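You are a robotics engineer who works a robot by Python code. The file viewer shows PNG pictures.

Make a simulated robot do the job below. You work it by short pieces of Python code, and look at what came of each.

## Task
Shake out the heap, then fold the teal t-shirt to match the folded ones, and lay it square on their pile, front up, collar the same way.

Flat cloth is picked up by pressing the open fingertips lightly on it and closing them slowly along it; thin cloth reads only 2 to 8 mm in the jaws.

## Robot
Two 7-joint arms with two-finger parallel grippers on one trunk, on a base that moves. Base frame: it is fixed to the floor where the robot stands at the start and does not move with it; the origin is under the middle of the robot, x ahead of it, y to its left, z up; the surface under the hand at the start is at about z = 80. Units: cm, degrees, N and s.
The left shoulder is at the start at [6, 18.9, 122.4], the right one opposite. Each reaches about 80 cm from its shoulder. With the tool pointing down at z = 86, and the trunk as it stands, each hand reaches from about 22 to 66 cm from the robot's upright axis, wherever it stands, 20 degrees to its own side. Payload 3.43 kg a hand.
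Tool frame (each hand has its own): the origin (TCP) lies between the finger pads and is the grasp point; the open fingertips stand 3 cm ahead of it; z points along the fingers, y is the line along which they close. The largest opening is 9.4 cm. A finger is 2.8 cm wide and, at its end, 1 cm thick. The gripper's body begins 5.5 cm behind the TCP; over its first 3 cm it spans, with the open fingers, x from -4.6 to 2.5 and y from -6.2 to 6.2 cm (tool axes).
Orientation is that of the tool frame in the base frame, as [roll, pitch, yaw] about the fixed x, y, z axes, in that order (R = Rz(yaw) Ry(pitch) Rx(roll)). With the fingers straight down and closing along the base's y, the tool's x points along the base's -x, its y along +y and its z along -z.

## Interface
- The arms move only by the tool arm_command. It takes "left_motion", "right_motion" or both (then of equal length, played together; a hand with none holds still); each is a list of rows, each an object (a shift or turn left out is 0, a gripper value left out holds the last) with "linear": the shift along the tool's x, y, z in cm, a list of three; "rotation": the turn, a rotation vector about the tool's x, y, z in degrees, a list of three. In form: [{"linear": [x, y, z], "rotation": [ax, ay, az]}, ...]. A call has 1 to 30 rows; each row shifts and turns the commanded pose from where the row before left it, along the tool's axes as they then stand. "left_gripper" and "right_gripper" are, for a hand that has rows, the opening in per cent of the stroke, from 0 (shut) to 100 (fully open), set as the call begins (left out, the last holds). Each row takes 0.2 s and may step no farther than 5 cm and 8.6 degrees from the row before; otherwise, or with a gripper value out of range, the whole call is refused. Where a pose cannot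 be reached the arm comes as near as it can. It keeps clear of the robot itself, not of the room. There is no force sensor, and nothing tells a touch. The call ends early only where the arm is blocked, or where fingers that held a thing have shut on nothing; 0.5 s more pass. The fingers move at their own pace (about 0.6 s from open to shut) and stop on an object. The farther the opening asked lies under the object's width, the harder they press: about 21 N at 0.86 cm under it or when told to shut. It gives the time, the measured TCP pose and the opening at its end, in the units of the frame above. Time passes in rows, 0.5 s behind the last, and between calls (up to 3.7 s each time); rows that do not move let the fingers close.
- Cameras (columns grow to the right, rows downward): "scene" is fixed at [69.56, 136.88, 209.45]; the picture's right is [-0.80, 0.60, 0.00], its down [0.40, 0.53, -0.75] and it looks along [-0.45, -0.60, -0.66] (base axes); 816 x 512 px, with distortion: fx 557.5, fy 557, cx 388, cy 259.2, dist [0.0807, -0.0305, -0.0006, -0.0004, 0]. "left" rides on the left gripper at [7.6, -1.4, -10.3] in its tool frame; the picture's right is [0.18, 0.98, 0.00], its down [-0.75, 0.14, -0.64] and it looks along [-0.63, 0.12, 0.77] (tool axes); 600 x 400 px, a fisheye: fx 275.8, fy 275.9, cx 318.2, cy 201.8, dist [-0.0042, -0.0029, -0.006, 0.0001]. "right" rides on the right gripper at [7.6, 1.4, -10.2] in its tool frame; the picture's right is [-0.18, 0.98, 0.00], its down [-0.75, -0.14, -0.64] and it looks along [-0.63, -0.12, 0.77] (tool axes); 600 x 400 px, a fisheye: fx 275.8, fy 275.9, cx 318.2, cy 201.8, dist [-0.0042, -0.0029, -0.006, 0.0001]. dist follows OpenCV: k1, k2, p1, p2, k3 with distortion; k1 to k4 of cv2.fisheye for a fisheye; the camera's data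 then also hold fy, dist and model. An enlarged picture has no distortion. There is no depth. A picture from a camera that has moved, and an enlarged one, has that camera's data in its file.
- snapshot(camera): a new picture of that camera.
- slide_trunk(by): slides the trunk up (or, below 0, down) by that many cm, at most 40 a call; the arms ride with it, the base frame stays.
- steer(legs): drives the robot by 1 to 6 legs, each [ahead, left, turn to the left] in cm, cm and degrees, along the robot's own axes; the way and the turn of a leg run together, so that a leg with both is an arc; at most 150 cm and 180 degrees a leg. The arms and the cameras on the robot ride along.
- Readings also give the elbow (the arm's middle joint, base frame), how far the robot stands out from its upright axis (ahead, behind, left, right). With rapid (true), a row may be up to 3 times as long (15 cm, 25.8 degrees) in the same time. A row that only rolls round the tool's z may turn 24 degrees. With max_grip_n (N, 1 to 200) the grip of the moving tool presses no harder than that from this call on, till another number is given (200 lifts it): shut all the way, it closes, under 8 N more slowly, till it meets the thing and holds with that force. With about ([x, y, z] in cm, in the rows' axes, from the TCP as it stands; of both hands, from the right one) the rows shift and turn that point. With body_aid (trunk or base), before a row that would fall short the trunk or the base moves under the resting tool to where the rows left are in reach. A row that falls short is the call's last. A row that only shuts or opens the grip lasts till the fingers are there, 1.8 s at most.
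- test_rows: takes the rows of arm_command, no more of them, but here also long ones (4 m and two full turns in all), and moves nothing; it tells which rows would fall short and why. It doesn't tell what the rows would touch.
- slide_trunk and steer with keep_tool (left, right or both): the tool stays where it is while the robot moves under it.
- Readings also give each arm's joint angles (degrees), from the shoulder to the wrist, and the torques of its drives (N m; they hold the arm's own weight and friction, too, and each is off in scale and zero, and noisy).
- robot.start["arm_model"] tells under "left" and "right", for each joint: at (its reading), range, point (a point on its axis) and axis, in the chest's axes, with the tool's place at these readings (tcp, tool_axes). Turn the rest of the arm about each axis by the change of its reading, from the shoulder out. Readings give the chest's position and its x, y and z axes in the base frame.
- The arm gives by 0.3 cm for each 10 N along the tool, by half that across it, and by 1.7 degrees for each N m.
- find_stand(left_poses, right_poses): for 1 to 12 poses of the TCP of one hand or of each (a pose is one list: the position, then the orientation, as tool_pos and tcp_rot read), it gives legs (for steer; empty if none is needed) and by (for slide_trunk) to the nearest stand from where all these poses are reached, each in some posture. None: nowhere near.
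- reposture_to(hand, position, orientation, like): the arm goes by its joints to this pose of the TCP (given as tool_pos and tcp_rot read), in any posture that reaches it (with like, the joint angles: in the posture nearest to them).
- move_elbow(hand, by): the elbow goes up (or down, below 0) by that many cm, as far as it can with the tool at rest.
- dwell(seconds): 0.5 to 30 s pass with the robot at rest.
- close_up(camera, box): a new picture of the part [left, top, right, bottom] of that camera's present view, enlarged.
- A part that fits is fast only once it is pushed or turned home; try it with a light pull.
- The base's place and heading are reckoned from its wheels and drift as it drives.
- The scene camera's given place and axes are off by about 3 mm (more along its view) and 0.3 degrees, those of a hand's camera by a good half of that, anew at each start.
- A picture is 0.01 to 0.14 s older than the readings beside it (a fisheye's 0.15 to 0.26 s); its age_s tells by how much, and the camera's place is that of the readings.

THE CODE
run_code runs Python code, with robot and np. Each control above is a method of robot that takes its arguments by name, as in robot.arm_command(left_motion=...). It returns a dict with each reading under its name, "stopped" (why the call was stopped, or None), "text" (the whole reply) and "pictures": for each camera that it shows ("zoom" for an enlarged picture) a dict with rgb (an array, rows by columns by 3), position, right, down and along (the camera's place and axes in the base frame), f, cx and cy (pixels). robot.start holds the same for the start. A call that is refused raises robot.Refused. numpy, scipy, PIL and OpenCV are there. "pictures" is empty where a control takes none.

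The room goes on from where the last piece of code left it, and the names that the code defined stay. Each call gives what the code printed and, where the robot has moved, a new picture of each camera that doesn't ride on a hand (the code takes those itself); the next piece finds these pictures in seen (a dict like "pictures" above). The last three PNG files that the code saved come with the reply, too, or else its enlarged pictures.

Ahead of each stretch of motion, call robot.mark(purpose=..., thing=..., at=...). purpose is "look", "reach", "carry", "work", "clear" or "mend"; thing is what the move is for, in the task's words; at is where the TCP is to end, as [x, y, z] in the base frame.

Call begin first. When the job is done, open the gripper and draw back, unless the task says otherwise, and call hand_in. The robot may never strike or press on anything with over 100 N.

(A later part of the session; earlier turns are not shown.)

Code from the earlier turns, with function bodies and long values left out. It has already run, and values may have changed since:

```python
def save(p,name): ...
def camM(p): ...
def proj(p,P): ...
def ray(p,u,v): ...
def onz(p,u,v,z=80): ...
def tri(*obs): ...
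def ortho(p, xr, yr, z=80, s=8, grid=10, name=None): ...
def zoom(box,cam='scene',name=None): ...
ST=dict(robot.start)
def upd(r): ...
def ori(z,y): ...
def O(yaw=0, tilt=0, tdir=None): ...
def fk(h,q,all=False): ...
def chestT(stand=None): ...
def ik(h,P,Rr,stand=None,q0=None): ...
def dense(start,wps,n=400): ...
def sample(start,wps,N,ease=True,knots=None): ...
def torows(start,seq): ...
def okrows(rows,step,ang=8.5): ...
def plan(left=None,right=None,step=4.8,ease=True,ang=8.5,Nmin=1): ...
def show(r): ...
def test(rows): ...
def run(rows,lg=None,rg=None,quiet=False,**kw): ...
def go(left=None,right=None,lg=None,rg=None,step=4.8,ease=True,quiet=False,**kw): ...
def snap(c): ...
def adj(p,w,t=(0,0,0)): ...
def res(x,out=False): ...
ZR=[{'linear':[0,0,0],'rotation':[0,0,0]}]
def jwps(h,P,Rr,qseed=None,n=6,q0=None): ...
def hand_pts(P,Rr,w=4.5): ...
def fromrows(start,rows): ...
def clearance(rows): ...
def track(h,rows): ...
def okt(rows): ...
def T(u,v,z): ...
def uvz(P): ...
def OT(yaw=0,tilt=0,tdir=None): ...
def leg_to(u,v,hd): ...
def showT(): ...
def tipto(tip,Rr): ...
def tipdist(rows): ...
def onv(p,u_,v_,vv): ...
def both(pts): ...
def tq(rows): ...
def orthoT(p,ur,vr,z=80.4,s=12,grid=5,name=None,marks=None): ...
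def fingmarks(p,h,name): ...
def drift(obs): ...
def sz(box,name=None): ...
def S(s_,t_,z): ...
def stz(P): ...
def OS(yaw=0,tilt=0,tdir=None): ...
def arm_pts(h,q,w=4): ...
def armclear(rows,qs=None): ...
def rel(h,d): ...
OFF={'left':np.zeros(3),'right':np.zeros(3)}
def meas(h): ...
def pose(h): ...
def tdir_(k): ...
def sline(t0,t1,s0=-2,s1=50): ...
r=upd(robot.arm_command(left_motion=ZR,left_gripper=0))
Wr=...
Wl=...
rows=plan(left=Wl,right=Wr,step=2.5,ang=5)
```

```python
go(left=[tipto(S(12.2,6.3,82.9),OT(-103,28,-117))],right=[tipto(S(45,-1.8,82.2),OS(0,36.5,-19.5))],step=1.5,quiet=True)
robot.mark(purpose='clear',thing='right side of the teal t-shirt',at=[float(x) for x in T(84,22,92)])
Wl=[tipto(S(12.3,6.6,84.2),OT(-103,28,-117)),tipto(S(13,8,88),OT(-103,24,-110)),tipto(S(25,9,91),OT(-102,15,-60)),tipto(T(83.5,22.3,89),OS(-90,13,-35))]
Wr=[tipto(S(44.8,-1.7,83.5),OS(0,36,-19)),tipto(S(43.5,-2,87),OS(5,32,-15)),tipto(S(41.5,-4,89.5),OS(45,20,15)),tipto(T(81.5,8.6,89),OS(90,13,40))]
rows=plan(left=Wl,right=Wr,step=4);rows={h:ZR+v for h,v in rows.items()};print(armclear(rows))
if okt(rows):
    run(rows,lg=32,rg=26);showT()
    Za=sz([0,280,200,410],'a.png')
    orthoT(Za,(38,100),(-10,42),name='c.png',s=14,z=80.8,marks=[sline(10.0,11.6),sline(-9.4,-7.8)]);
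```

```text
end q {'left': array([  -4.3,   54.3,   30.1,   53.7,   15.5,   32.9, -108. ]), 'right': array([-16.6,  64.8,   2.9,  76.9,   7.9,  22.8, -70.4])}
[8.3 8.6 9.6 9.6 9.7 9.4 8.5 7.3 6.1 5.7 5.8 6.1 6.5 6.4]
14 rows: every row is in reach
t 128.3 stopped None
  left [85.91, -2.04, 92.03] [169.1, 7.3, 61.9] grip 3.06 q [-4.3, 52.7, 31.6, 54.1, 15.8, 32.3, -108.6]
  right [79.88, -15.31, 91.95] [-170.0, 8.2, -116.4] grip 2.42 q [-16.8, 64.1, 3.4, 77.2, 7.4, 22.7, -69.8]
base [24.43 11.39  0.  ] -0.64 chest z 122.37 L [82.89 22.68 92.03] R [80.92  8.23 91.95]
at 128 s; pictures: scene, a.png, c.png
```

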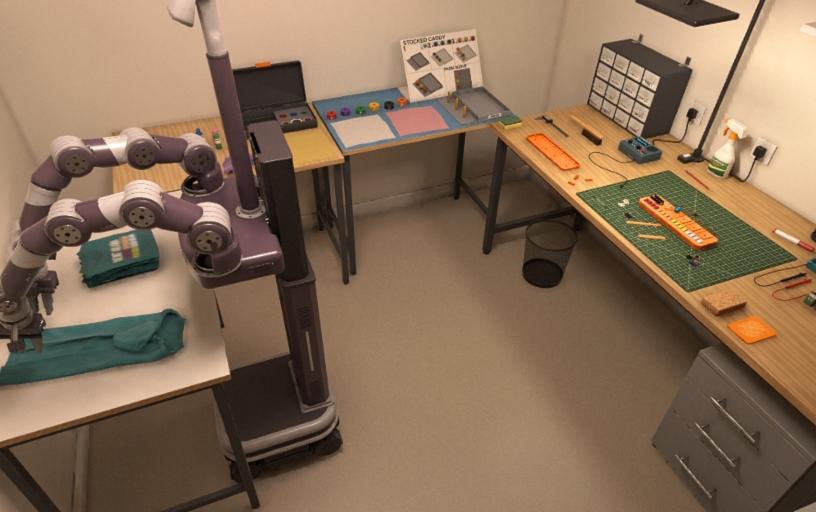

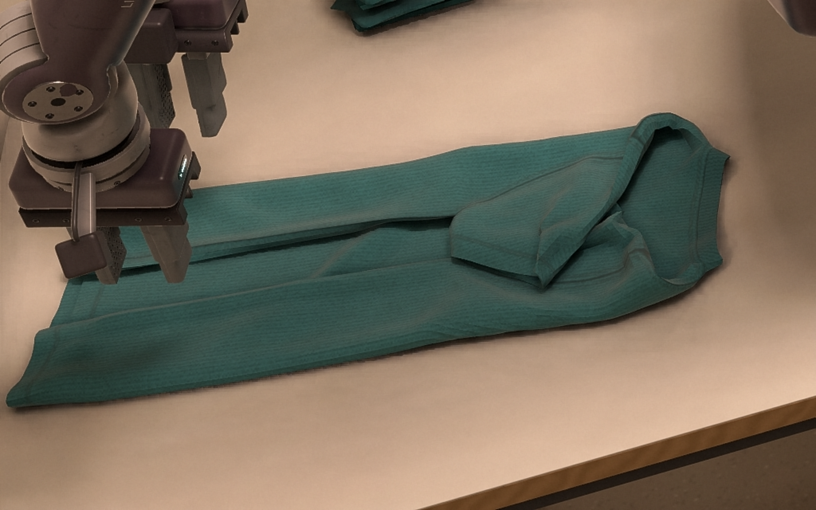

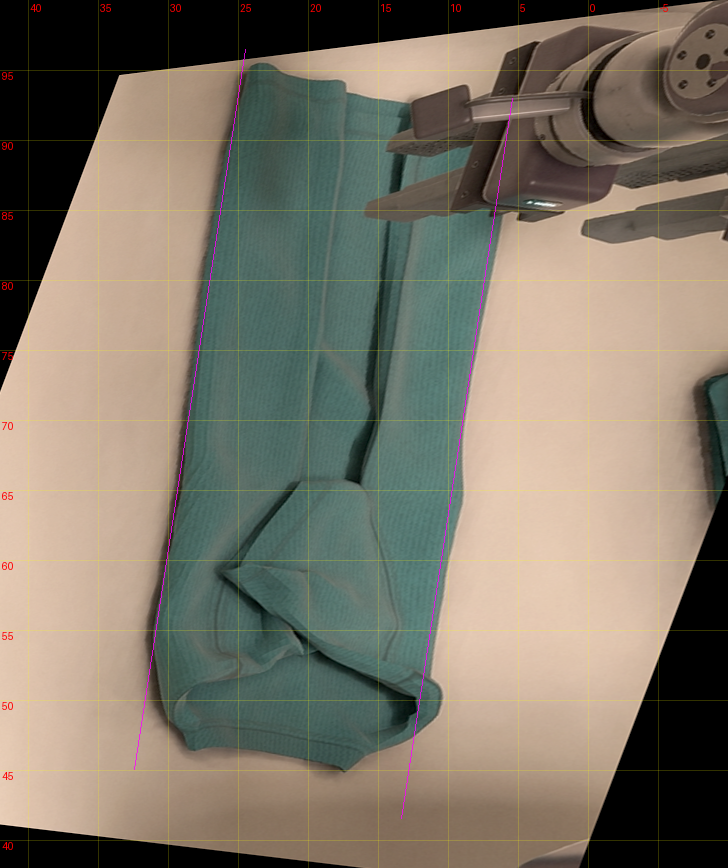

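```python
Zp2=sz([70,218,170,296],'a.png')
orthoT(Zp2,(45,82),(-36,0),name='b.png',s=22,z=85.2,grid=2);
Ll3=zoom([120,0,520,240],'left',name='c.png')
```

```text
at 128 s; pictures: a.png, b.png, c.png
```

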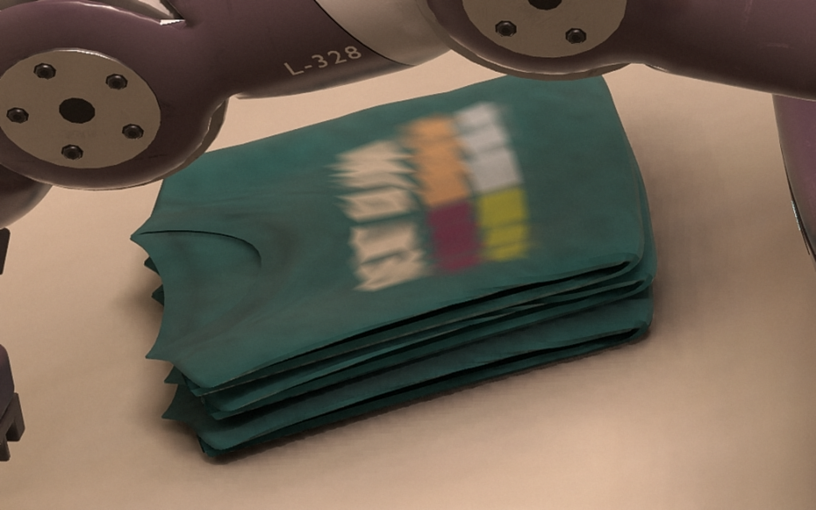

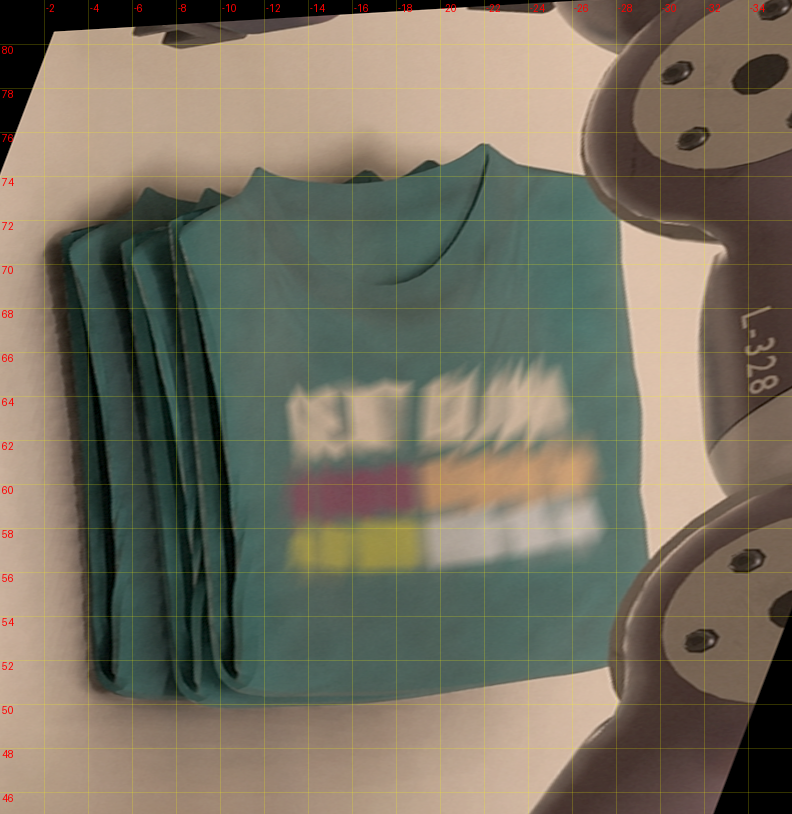

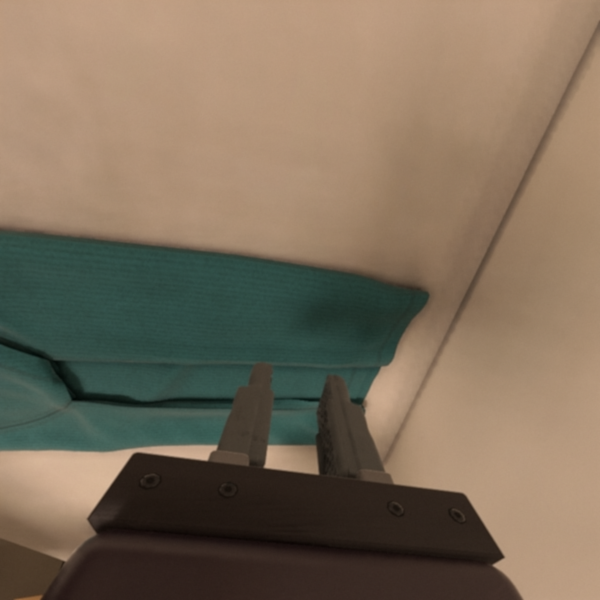

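```python
robot.mark(purpose='reach',thing='hem of the teal t-shirt',at=[float(x) for x in T(93,22,83.3)])
r=upd(robot.steer(legs=[[7,0,0]]));showT()
Wl=[tipto(T(93.2,22,85),OS(-90,13,-22))];Wr=[tipto(T(90.5,8.2,85),OS(90,12,30))]
rows=plan(left=Wl,right=Wr,step=3);print(armclear(rows))
if okt(rows):
    run(rows,lg=38,rg=38);showT()
    Lz=zoom([200,20,440,240],'left',name='a.png');Rz=zoom([200,20,440,240],'right',name='b.png');Zf=sz([0,325,70,395]);fingmarks(Zf,'left','c.png')
```

```text
base [31.48 10.84  0.  ] -0.54 chest z 122.36 L [89.96 22.54 92.04] R [87.98  8.07 92.  ]
end q {'left': array([  -5.2,   65.9,   25.7,   44.3,   10.7,   32.8, -103.1]), 'right': array([-16.9,  74.5,   1.1,  66.4,   1.5,  26. , -64.5])}
[6.1 5.8]
2 rows: every row is in reach
t 131.4 stopped None
  left [95.15, -5.12, 87.9] [168.1, 5.0, 62.5] grip 3.55 q [-5.1, 65.3, 26.1, 44.7, 10.9, 32.8, -103.2]
  right [88.48, -18.05, 87.89] [-169.7, 6.0, -116.5] grip 3.61 q [-17.0, 74.1, 1.5, 66.5, 1.7, 25.8, -64.7]
base [31.47 10.84  0.  ] -0.54 chest z 122.36 L [92.62 22.37 87.9 ] R [89.94  8.07 87.89]
left -1 [[205.0, 278.0], [183.0, 341.0], [213.0, 340.0], [234.0, 278.0]]
left 1 [[98.0, 280.0], [75.0, 342.0], [44.0, 343.0], [67.0, 280.0]]
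at 131 s; pictures: scene, a.png, b.png, c.png
```

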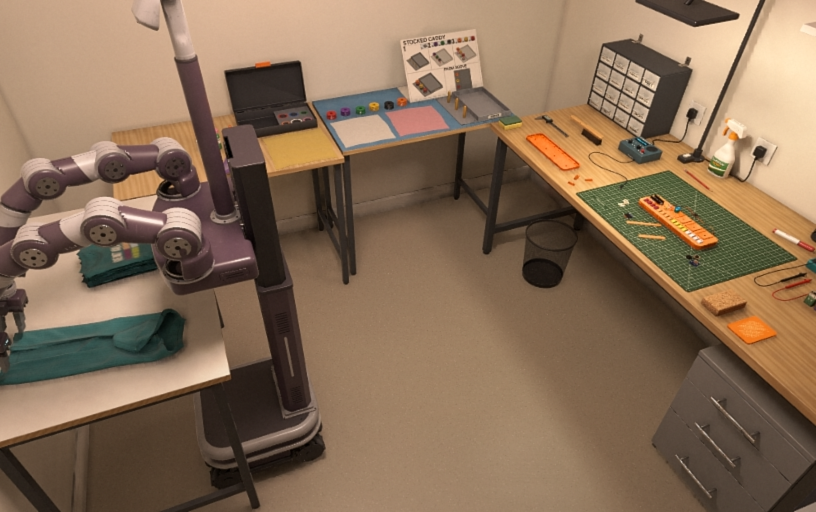

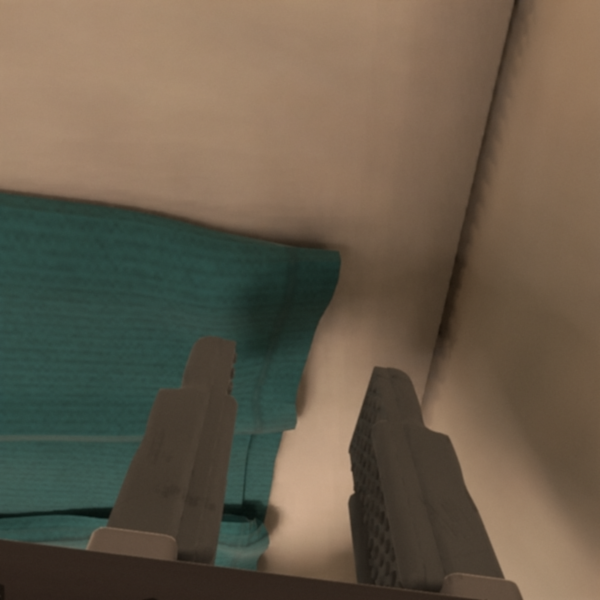

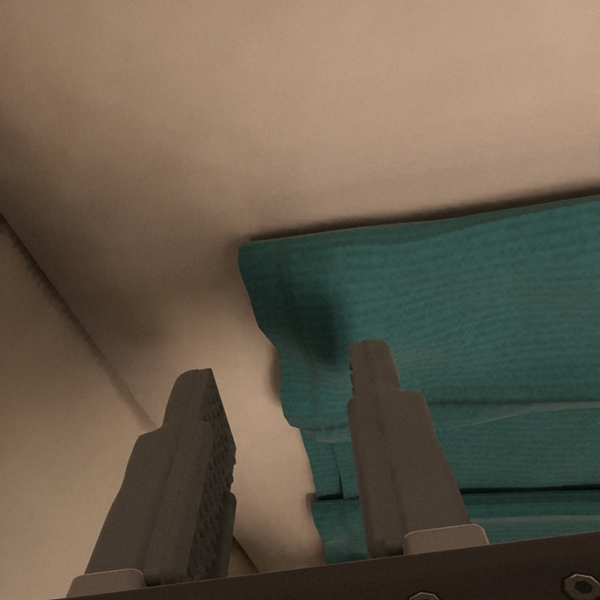

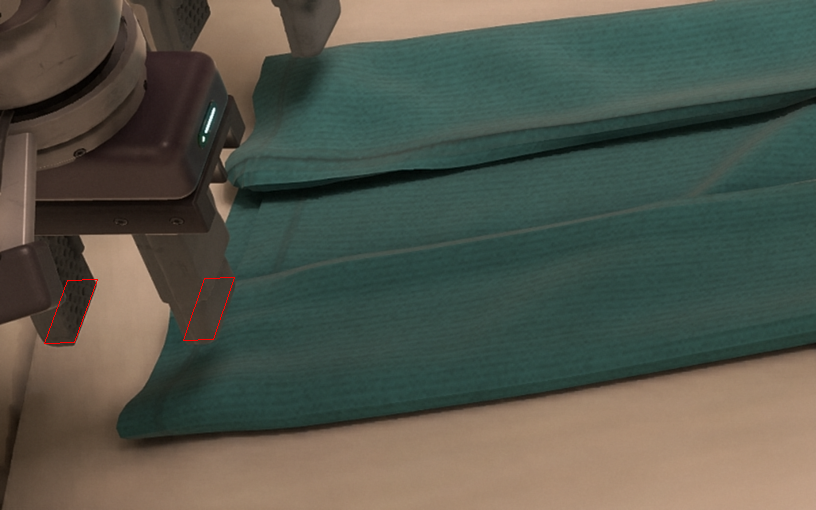

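```python
print('L',[(uvz(onz(Lz,*a,81))[:2].tolist(),stz(onz(Lz,*a,81))[:2].tolist()) for a in[(339,252),(335,290),(315,335),(297,428)]])
print('R',[(uvz(onz(Rz,*a,81))[:2].tolist(),stz(onz(Rz,*a,81))[:2].tolist()) for a in[(240,243),(255,320),(276,350),(284,415)]])
print('wall',[uvz(onz(Lz,*a,80.3))[:2].tolist() for a in[(515,10),(455,280)]],uvz(onz(Rz,60,290,80.1)))
for a,b in[((120,432),(339,252))]: print(uvz(tri((Zf,*a),(Lz,*b))[0]))
X,e=tri((Zf,267,57),(Rz,240,243));print(uvz(X),stz(X),e)
Za=sz([0,280,200,410]);print('collar',stz(onz(Za,729,156,80.6)),stz(onz(Za,721,263,80.6)))
save(Za,'a.png')
```

```text
L [([95.29, 24.26], [48.88, 11.15]), ([95.25, 23.05], [49.06, 9.96]), ([94.66, 21.47], [48.76, 8.3]), ([94.12, 17.39], [48.98, 4.19])]
R [([91.76, 5.14], [48.89, -8.29]), ([92.4, 7.62], [49.07, -5.73]), ([92.16, 8.9], [48.6, -4.52]), ([93.01, 11.7], [48.92, -1.61])]
wall [[99.57, 29.75], [99.73, 22.72]] [99.26  4.9  80.1 ]
[95.16 24.37 81.3 ]
[91.93  5.16 81.02] [49.05 -8.24 81.02] [0.17, 0.17]
collar [ 0.66 -4.94 80.6 ] [ 0.22  6.27 80.6 ]
at 131 s; pictures: a.png
```

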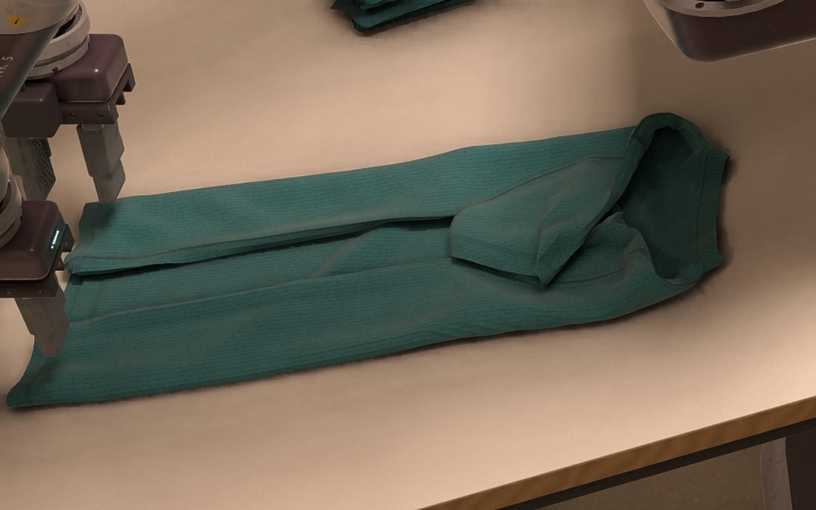

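```python
def OL(yaw,fwd,side):  # lean fwd along the shirt's axis, and sideways (+ = fingers point left)
    return OS(yaw,np.hypot(fwd,side),np.degrees(np.arctan2(side,fwd)))
Wl=[tipto(S(47.7,8.1,80.7),OL(-90,5,-3))];Wr=[tipto(S(47.7,-5.2,80.2),OL(90,1,3))]
rows=plan(left=Wl,right=Wr,step=1.6);print(armclear(rows))
if okt(rows):
    run(rows);showT()
    for h,W in(('left',Wl),('right',Wr)): print(h,uvz(meas(h)[0]-W[-1][0]),ST[h+'_joint torques'])
    Lz=zoom([240,70,400,230],'left',name='a.png');Rz=zoom([240,70,400,230],'right',name='b.png')
```

```text
end q {'left': array([ -6.7,  87. ,  10.8,  29.1,   4.3,  48.3, -95.9]), 'right': array([-16.3,  98.2,  -8.4,  36. ,   2.9,  51.9, -65.6])}
[5.6 5.2 4.8 4.5 4.2]
5 rows: every row is in reach
t 132.9 stopped None
  left [95.71, -6.01, 84.07] [175.0, 2.8, 62.6] grip 3.54 q [-6.8, 86.0, 11.4, 29.6, 4.1, 48.3, -95.8]
  right [89.71, -18.26, 83.43] [-179.0, 3.1, -117.2] grip 3.63 q [-16.2, 97.6, -8.1, 36.3, 2.9, 51.9, -65.6]
base [31.47 10.84  0.  ] -0.54 chest z 122.4 L [93.42 21.68 84.07] R [91.18  8.23 83.43]
left [0.07 0.01 0.39] [-0.24, -9.38, -11.73, -3.76, 0.14, -0.12, 0.11]
right [ 0.11 -0.02  0.23] [0.42, -14.28, -9.02, -4.0, 0.01, -0.12, -0.01]
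at 133 s; pictures: scene, a.png, b.png
```

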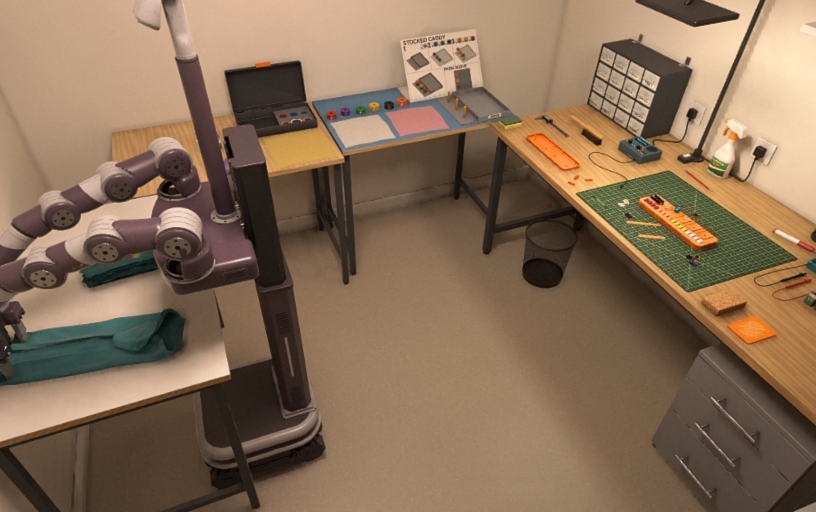

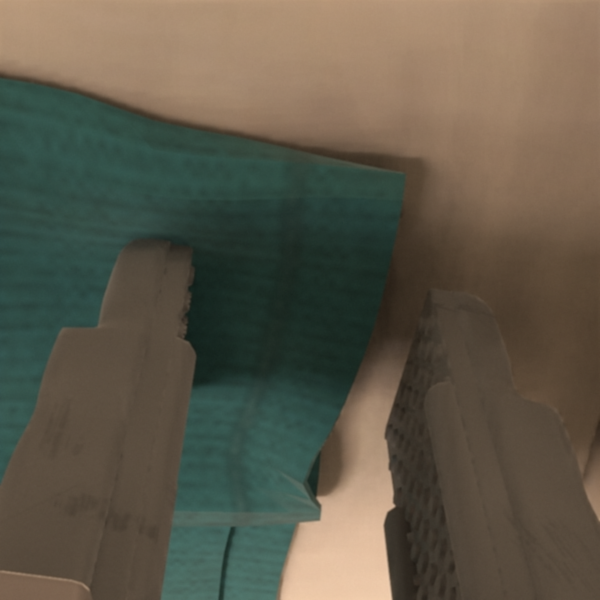

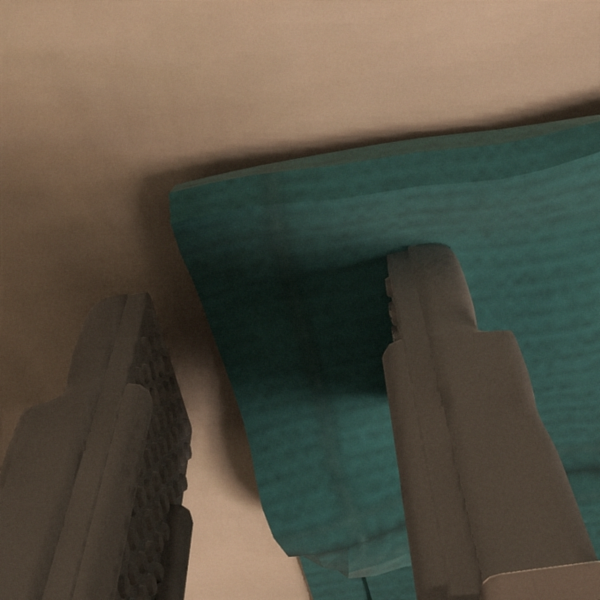

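```python
sd=lambda k:S(k,0,0)-S(0,0,0)
r=upd(robot.arm_command(left_motion=[rel('left',sd(-0.15))]*4+ZR*2,right_motion=[rel('right',sd(-0.15))]*4+ZR*2,left_gripper=0,right_gripper=0,max_grip_n=20));show(r);showT()
Lz=zoom([240,70,400,230],'left',name='a.png');Rz=zoom([240,70,400,230],'right',name='b.png');Za=sz([0,280,200,410],'c.png')
```

```text
t 134.3 stopped None
  left [95.28, -5.84, 83.96] [174.7, 2.7, 62.6] grip 0.27 q [-6.8, 82.9, 14.3, 32.2, 4.1, 45.4, -96.0]
  right [89.37, -18.03, 83.43] [-178.9, 3.1, -117.2] grip 0.26 q [-16.5, 94.9, -6.7, 40.1, 3.0, 49.3, -65.5]
base [31.47 10.84  0.  ] -0.54 chest z 122.36 L [92.95 21.72 83.96] R [90.79  8.35 83.43]
at 134 s; pictures: scene, a.png, b.png, c.png
```

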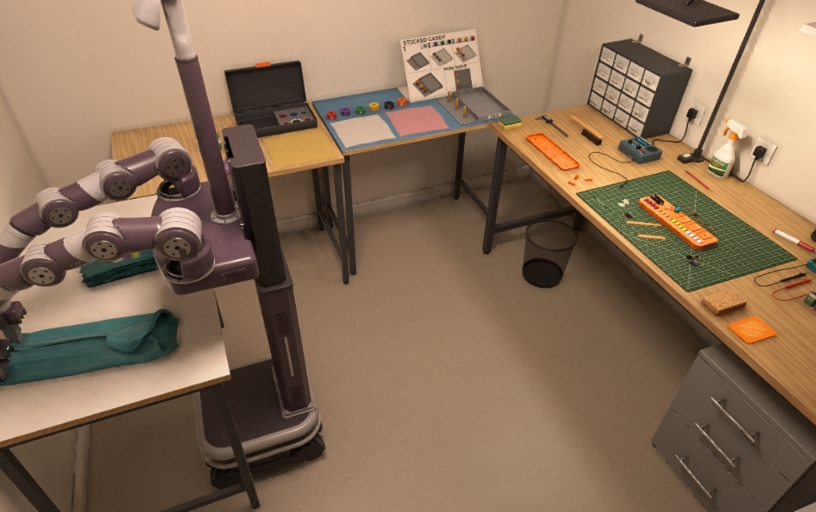

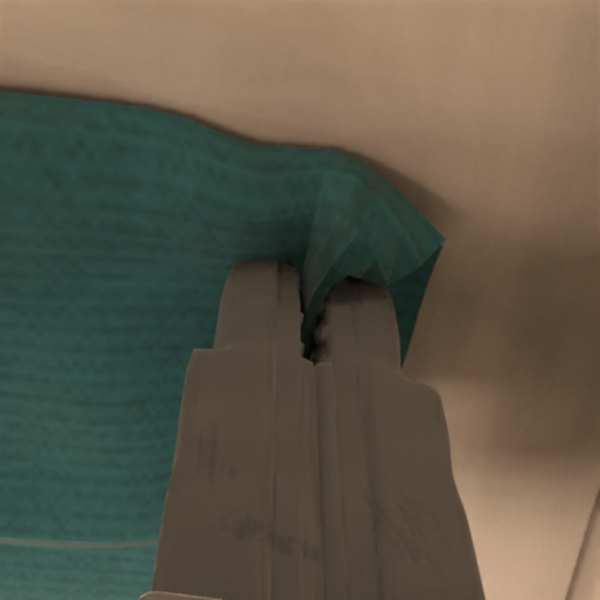

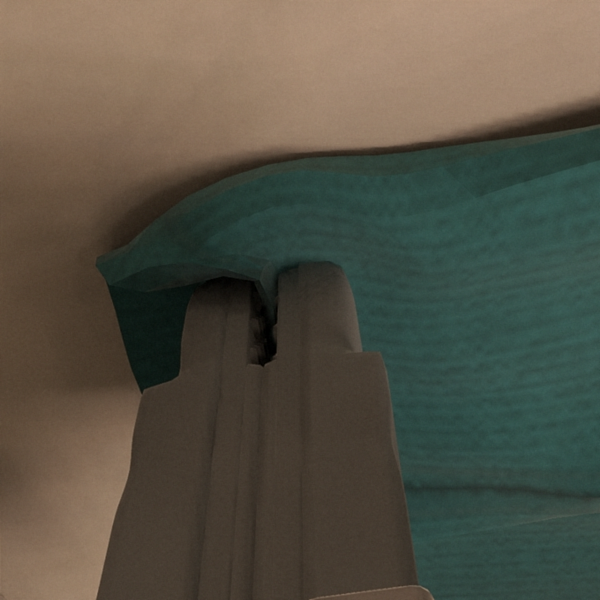

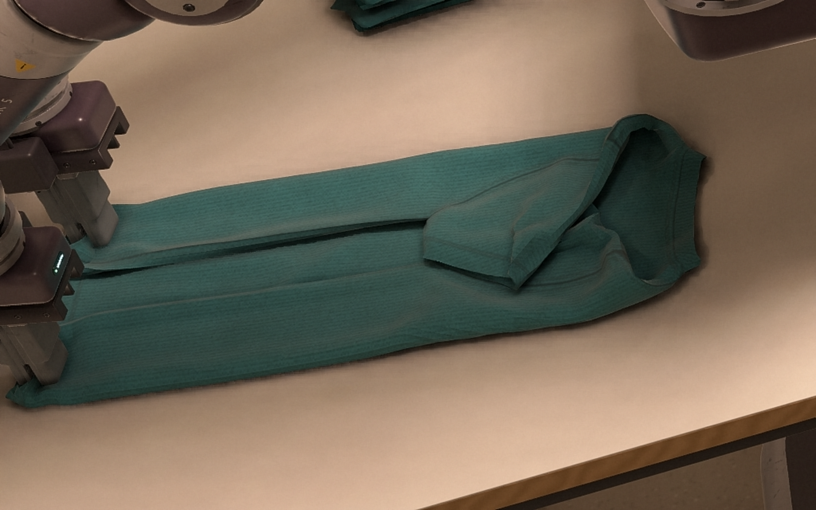

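```python
print('collar',stz(onz(Za,704,158,80.6)),stz(onz(Za,699,264,80.6)))
OFF['left']=np.array([0,0,-0.28]);OFF['right']=np.array([0,0,-0.23])
def pair(s_,z,fwd,dt=0,side=4,tl=8.1,tr=-5.2): return tipto(S(s_,tl+dt,z),OL(-90,fwd,-side)),tipto(S(s_,tr+dt,z),OL(90,fwd,side))
PP=[pair(46.2,85.5,7),pair(41.5,92.5,10,0.5),pair(33.5,97,12,1.2)]
Wl=[p[0] for p in PP];Wr=[p[1] for p in PP]
rows=plan(left=Wl,right=Wr,step=3);print(armclear(rows))
if okt(rows):
    robot.mark(purpose='work',thing='fold the hem of the teal t-shirt up to its collar',at=[float(x) for x in S(6.2,8.1,86.2)])
    run(rows,max_grip_n=200);showT();OFF['left']=np.zeros(3);OFF['right']=np.zeros(3)
    save(snap('left'),'a.png');save(snap('right'),'b.png');Za=sz([0,260,200,400],'c.png')
```

```text
collar [ 2.6  -5.08 80.6 ] [ 1.85  6.07 80.6 ]
end q {'left': array([  -2.8,   19.9,   43.5,   85.7,   15.8,   20.2, -111.4]), 'right': array([-29.1,  39.5,  10.3, 102.2, -15.6,  16.6, -36.5])}
[4.2 4.5 4.6 4.5 4.6 4.5 4.5 4.5 4.5 4.5]
10 rows: every row is in reach
t 136.8 stopped None
  left [83.2, 1.94, 99.97] [168.3, 4.3, 62.2] grip 0.27 q [-2.5, 18.6, 45.2, 84.8, 16.2, 21.0, -112.2]
  right [76.77, -10.3, 99.88] [-168.1, 3.9, -116.6] grip 0.26 q [-29.4, 38.3, 12.0, 102.0, -15.8, 16.5, -36.1]
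base [31.47 10.84  0.  ] -0.54 chest z 122.38 L [79.15 25.71 99.97] R [76.5  12.14 99.88]
at 137 s; pictures: scene, a.png, b.png, c.png
```

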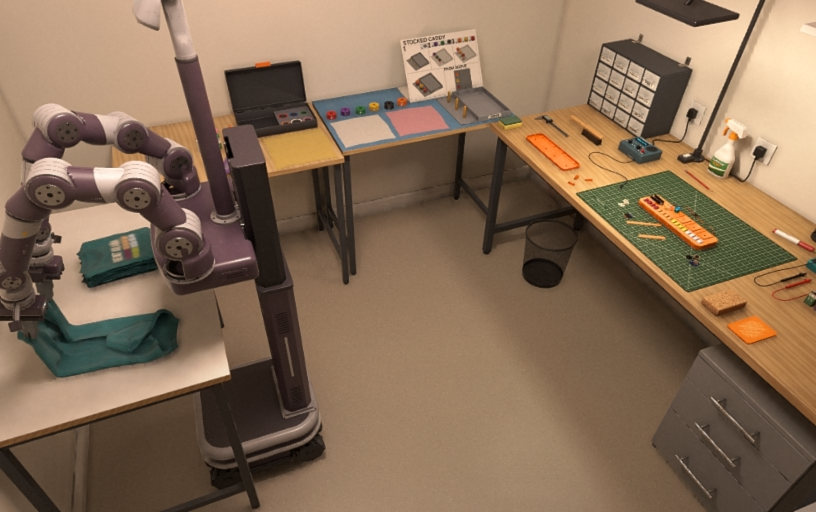

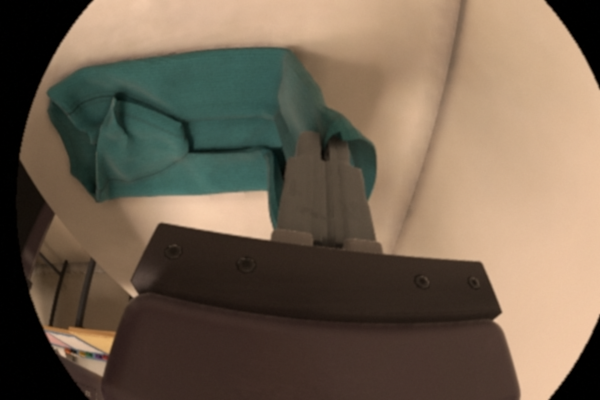

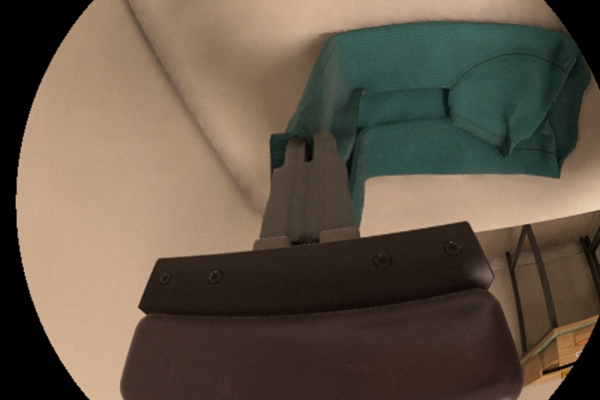

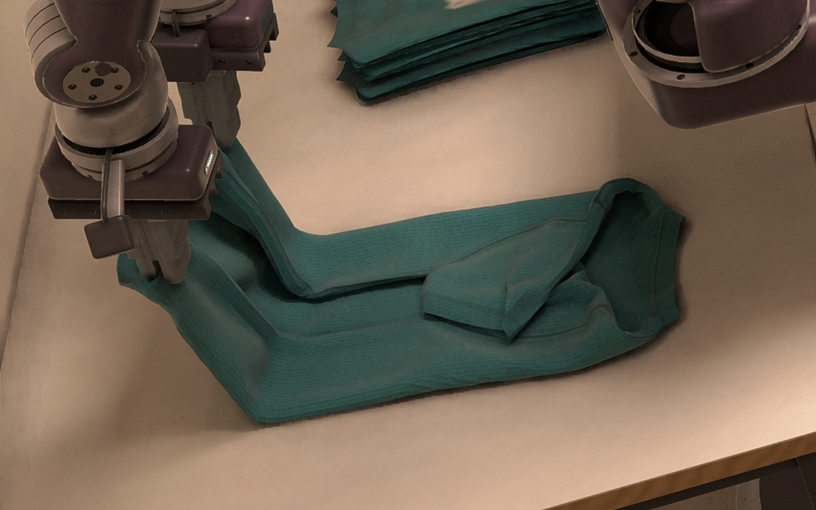

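```python
r=upd(robot.steer(legs=[[-13.5,0,0]]));showT()
print([stz(meas(h)[0]+meas(h)[1].apply([0,0,3])) for h in('left','right')])
PP=[pair(13.5,92.5,17,0,4,7.9,-6.0),pair(9.5,87.5,22,0,4,7.7,-6.2),pair(7.8,84.6,24,0,4,7.6,-6.3)]
Wl=[p[0] for p in PP];Wr=[p[1] for p in PP]
rows=plan(left=Wl,right=Wr,step=2.6);print(armclear(rows));track('left',rows);track('right',rows);print(okt(rows))
Za=sz([0,260,200,400],'c.png');save(snap('left'),'a.png')
```

```text
base [17.5  11.35  0.  ] -0.44 chest z 122.36 L [ 65.42  25.88 100.05] R [62.81 12.31 99.94]
[array([19.82,  7.08, 97.12]), array([19.74, -6.31, 97.01])]
end q {'left': array([   1.4,    1.8,   94. ,   69.8,   70.9,    6.1, -171. ]), 'right': array([-50.4,  10.7,  94. ,  57. , -83.2,  18.7,  50.6])}
[4.7 4.9 5.  5.1 5.  5.1 5.1 5.2 5.2]
left 1 [67.8  7.7 98.4] [  -1.1   12.8   54.2   86.6   25.1   14.7 -122.5] 0.0
left 3 [64.7  9.7 95.5] [   0.7   -1.5   79.1   78.4   40.3   10.8 -139.4] 0.0
left 5 [61.9 11.  92. ] [   1.8   -7.7   94.    73.6   70.7    7.8 -171. ] 0.57
left 7 [59.6 12.  88.3] [   1.4   -0.4   94.    71.    70.9    6.3 -171. ] 2.91
left 8 [59.1 12.2 87.3] [   1.4    1.8   94.    69.8   70.9    6.1 -171. ] 3.42
right 1 [61.4 -4.8 98.3] [-32.8  33.1  23.2 100.6 -32.6  12.  -16.1] 0.0
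right 3 [58.2 -3.  95.5] [-38.1  18.7  53.9  85.9 -53.7  12.1   9.9] 0.0
right 5 [55.3 -1.7 92. ] [-43.8   9.   79.6  69.8 -66.9  15.1  28. ] 0.0
right 7 [53.  -0.7 88.3] [-49.2   8.5  94.   57.6 -77.8  18.1  43.8] 0.0
right 8 [52.6 -0.5 87.3] [-50.4  10.7  94.   57.  -83.2  18.7  50.6] 0.0
9 rows: left hand would fall short: row 6, 7, 8, 9 (row 6: joint 3, 7 at its end (1 is at the shoulder); short by 0.7 cm and 1.0 degrees; another posture of the arm reaches the last pose; with body_aid the robot looks for a place from which the rows are in reach)
False
at 139 s; pictures: scene, c.png, a.png
```

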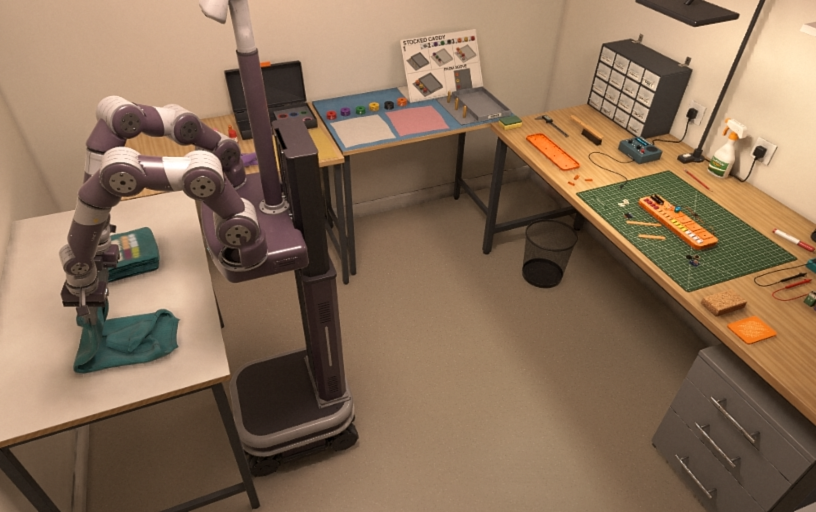

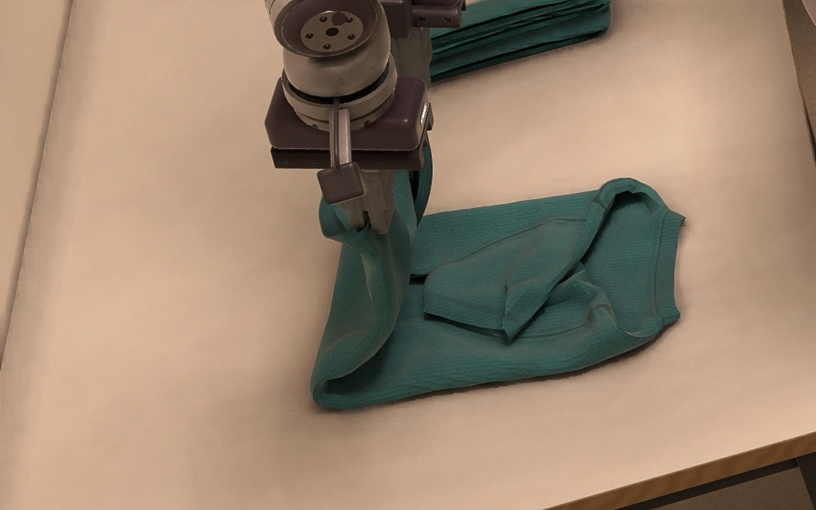

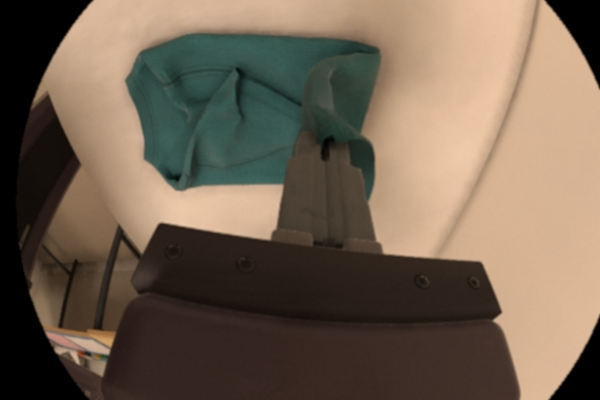

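```python
def pair2(s_,z,tl_,tl=7.7,tr=-6.2): return tipto(S(s_,tl,z),OT(-100.5,tl_,-8)),tipto(S(s_,tr,z),OT(79.5,tl_+2,33))
PP=[pair2(15,95.3,11,7.6,-6.4),pair2(10.5,90.5,9,7.8,-6.4),pair2(7.8,85,7,7.8,-6.3)]
Wl=[p[0] for p in PP];Wr=[p[1] for p in PP]
rows=plan(left=Wl,right=Wr,step=2.6);print(armclear(rows))
if okt(rows):
    run(rows);showT()
    Za=sz([60,280,200,400],'c.png');Lz=zoom([150,0,520,240],'left',name='a.png');Rz=zoom([100,0,480,240],'right',name='b.png')
```

```text
end q {'left': array([  -2.3,   15.5,   73.7,   81.7,   15. ,    2.3, -112.6]), 'right': array([-38.9,  47.7,  23. , 107. ,   6.7,  -6.7, -47.8])}
[4.8 5.1 5.4 5.3 5.3 5.3 5.1 5.  4.9]
9 rows: every row is in reach
t 141.0 stopped None
  left [59.88, 11.78, 87.88] [172.8, -0.5, 62.8] grip 0.27 q [-2.6, 15.3, 73.8, 82.3, 13.8, 1.5, -111.2]
  right [53.36, -1.01, 87.89] [-173.4, 6.3, -117.0] grip 0.26 q [-39.1, 48.5, 21.3, 108.6, 6.9, -7.6, -47.6]
base [17.5  11.35  0.  ] -0.44 chest z 122.38 L [53.99 28.45 87.88] R [51.41 14.33 87.89]
at 141 s; pictures: scene, c.png, a.png, b.png
```

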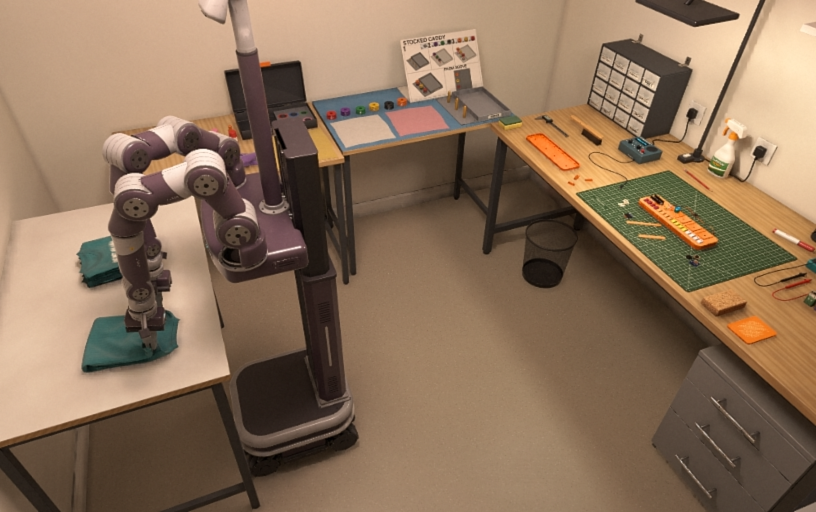

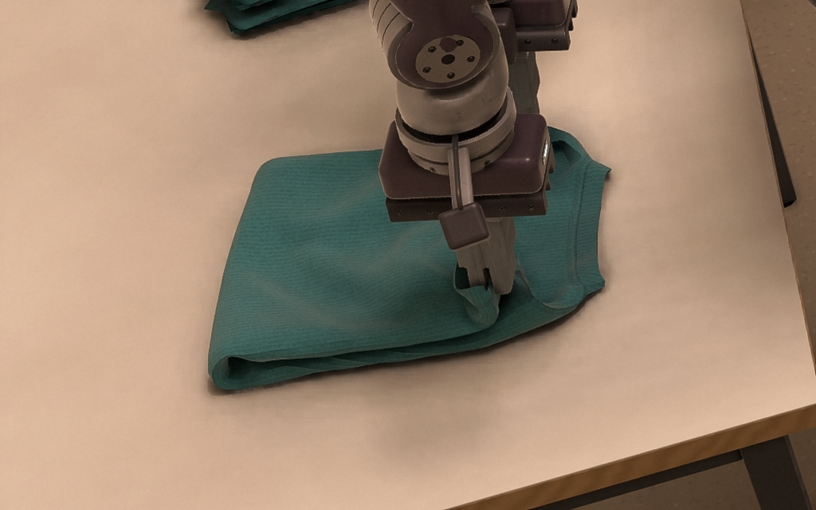

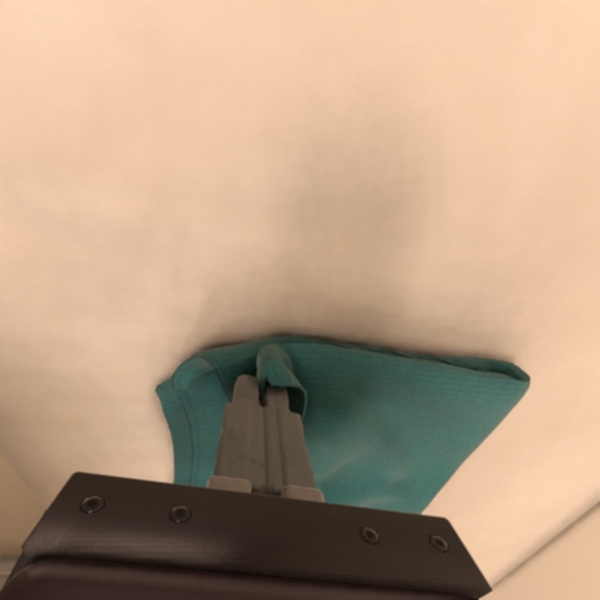

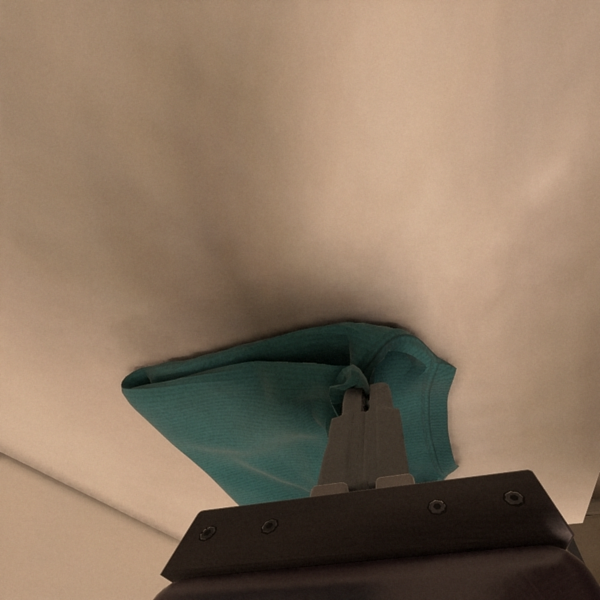

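```python
X,e=tri((Za,209,372),(Lz,530,379));print('fold L',stz(X),e)
X,e=tri((Za,605,284),(Lz,156,388));print('collar L',stz(X),e)
X,e=tri((Za,611,168),(Rz,457,369));print('collar R',stz(X),e)
X,e=tri((Za,262,165),(Rz,122,385));print('fold R',stz(X),e)
print(stz(onz(Rz,122,385,81.2)),stz(onz(Lz,530,379,81.2)),stz(onz(Lz,156,388,80.6)),stz(onz(Rz,457,369,80.4)))
orthoT(Za,(40,80),(0,40),name='a.png',s=18,z=81.3,marks=[sline(10.0,11.6),sline(-9.4,-7.8)]);
Zq=sz([125,325,180,365],'b.png')
```

```text
fold L [26.38 10.68 82.84] [0.36, 0.36]
collar L [ 1.97  5.18 79.86] [0.08, 0.08]
collar R [ 2.6  -5.37 80.54] [0.13, 0.13]
fold R [26.87 -8.44 82.28] [0.02, 0.02]
[28.44 -7.94 81.2 ] [29.3   9.84 81.2 ] [ 2.04  5.51 80.6 ] [ 2.7  -5.25 80.4 ]
at 141 s; pictures: a.png, b.png
```

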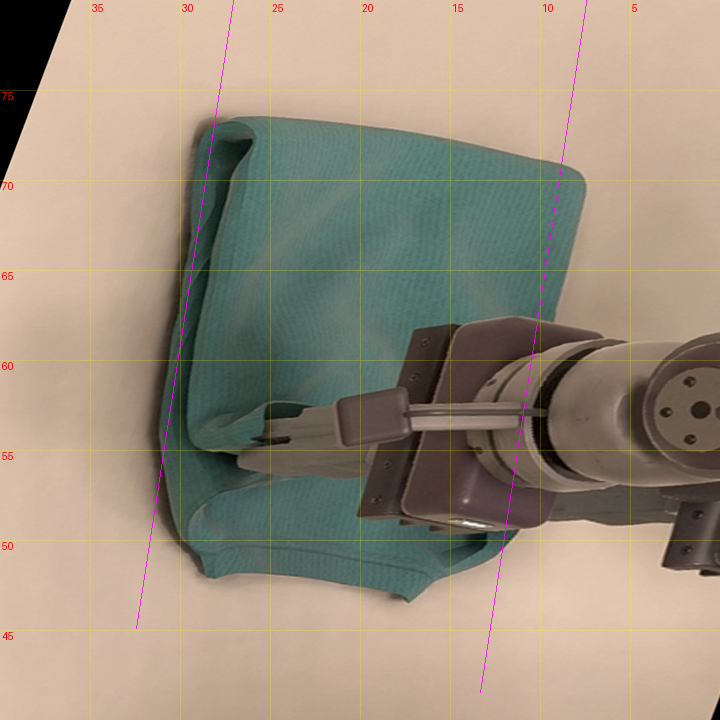

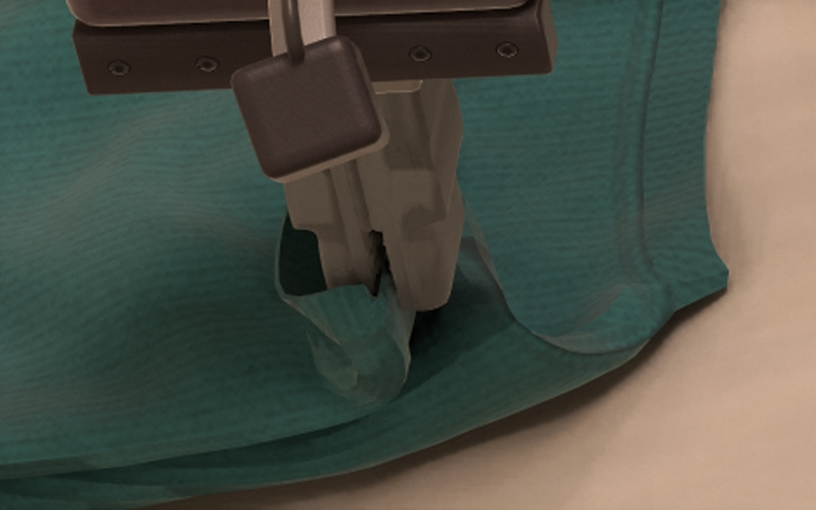

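```python
PP=[pair2(6.1,83.0,6,7.8,-6.4)]
go(left=[PP[0][0]],right=[PP[0][1]],step=1.5,quiet=True)
robot.mark(purpose='clear',thing='hem of the teal t-shirt',at=[float(x) for x in S(4.5,8.3,90)])
PP=[pair2(5.3,83.8,6,7.8,-6.4),pair2(4.6,85.6,5,7.9,-6.6),pair2(4.6,87.5,3,8.2,-7.4)]
rows=plan(left=[p[0] for p in PP],right=[p[1] for p in PP],step=1.6);rows={h:ZR+v for h,v in rows.items()}
if okt(rows):
    run(rows,lg=18,rg=18);showT()
    Za=sz([75,300,190,385],'c.png');Lz=zoom([230,60,470,240],'left',name='a.png');Rz=zoom([180,60,420,240],'right',name='b.png')
```

```text
6 rows: every row is in reach
t 144.8 stopped None
  left [57.28, 13.59, 90.41] [177.5, -0.1, 62.8] grip 1.66 q [-0.9, 16.1, 63.2, 96.1, 6.7, 2.0, -105.8]
  right [50.13, -0.43, 90.53] [-176.7, 3.2, -117.2] grip 1.76 q [-42.0, 44.8, 19.2, 114.6, 11.7, -3.3, -49.6]
base [17.5  11.35  0.  ] -0.44 chest z 122.86 L [50.98 29.44 90.41] R [48.15 13.96 90.53]
at 145 s; pictures: scene, c.png, a.png, b.png
```

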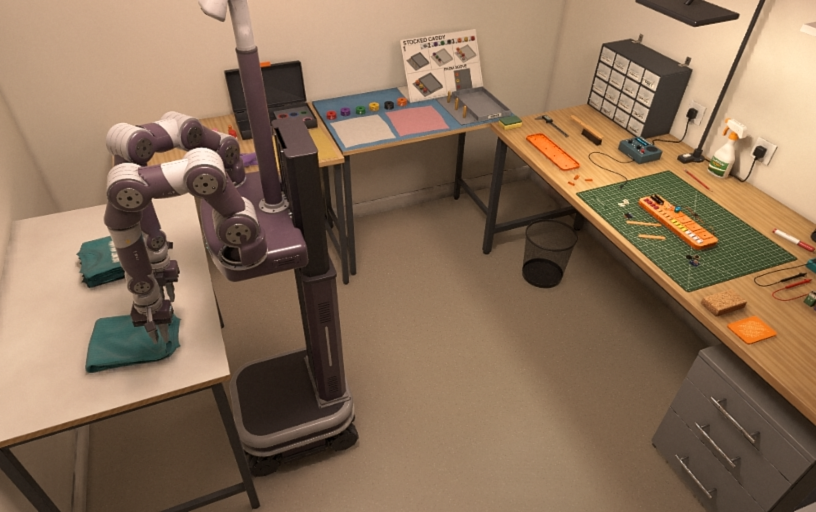

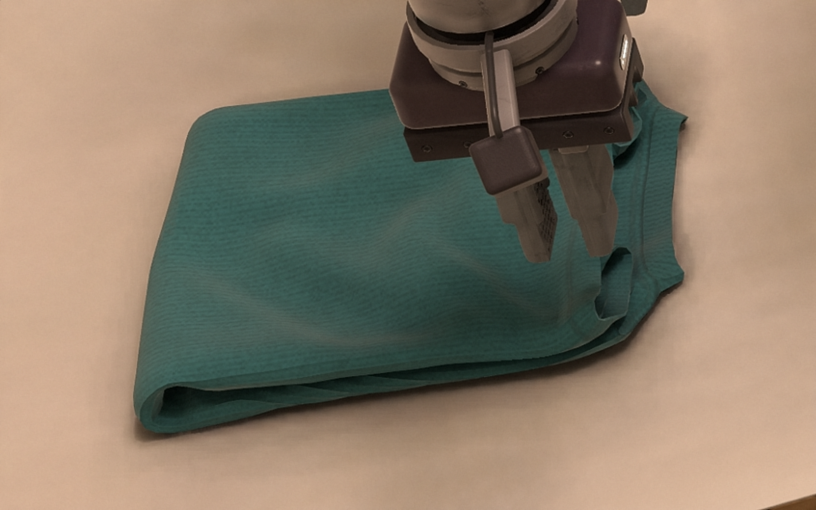

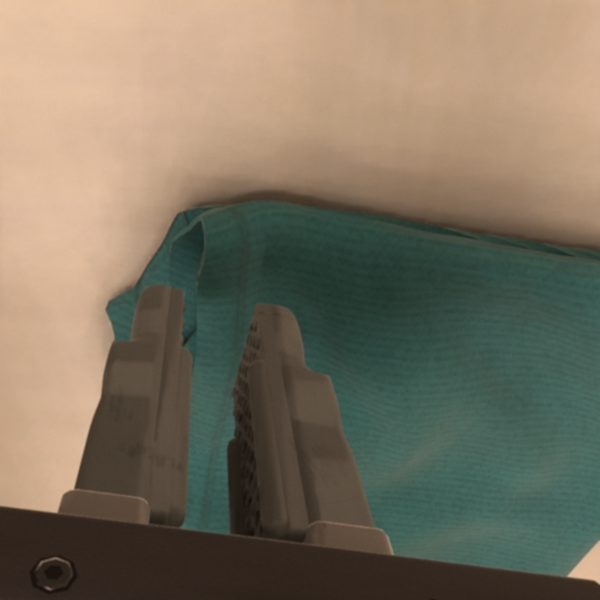

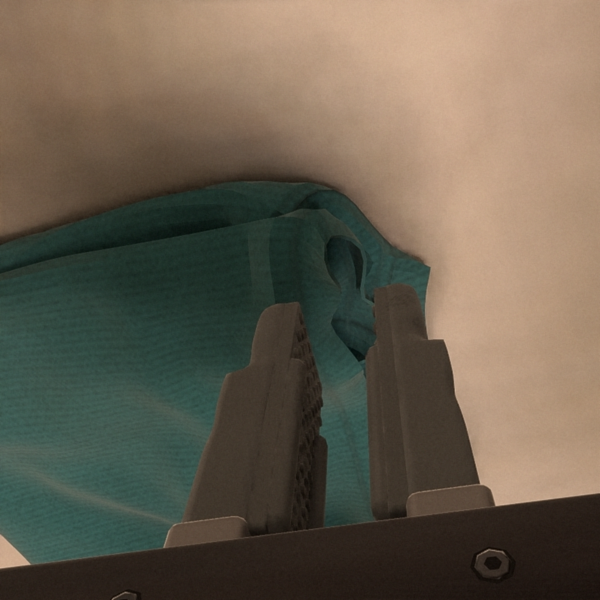

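```python
orthoT(Za,(42,78),(2,38),name='a.png',s=22,z=81.3,grid=2,marks=[sline(10.0,11.6),sline(-9.4,-7.8)]);
for n,a,b,p in[('collarL',(683,279),(106,310),Lz),('hem cornerL',(617,318),(198,220),Lz),('collarR',(688,117),(431,267),Rz)]:
    X,e=tri((Za,*a),(p,*b));print(n,stz(X),e)
print('L outline',[stz(onz(Lz,*a,80.7))[:2].tolist() for a in[(135,287),(155,250),(178,213),(265,200),(400,222)]])
print('R outline',[stz(onz(Rz,*a,80.5))[:2].tolist() for a in[(392,245),(365,215),(335,188),(250,181),(100,213)]])
print('R hem',[stz(onz(Rz,*a,82.8))[:2].tolist() for a in[(320,208),(360,245),(365,300),(200,236)]])
print('fold',stz(onz(Za,135,410,81.7)),stz(onz(Za,192,125,82.3)))
zoom([270,100,350,180],'left',name='b.png');zoom([270,100,350,180],'right',name='c.png');
```

```text
collarL [ 1.51  4.61 79.47] [0.21, 0.21]
hem cornerL [ 3.92  9.37 82.13] [0.31, 0.31]
collarR [ 2.26 -5.46 80.48] [0.12, 0.12]
L outline [[2.43, 6.2], [2.98, 7.72], [3.6, 9.14], [6.44, 10.06], [11.34, 10.16]]
R outline [[3.67, -6.51], [4.44, -7.74], [5.27, -8.82], [8.04, -9.53], [13.64, -9.4]]
R hem [[5.51, -9.12], [4.52, -7.76], [4.7, -5.79], [9.49, -8.9]]
fold [25.7  10.56 81.7 ] [26.56 -7.6  82.3 ]
at 145 s; pictures: a.png, b.png, c.png
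```

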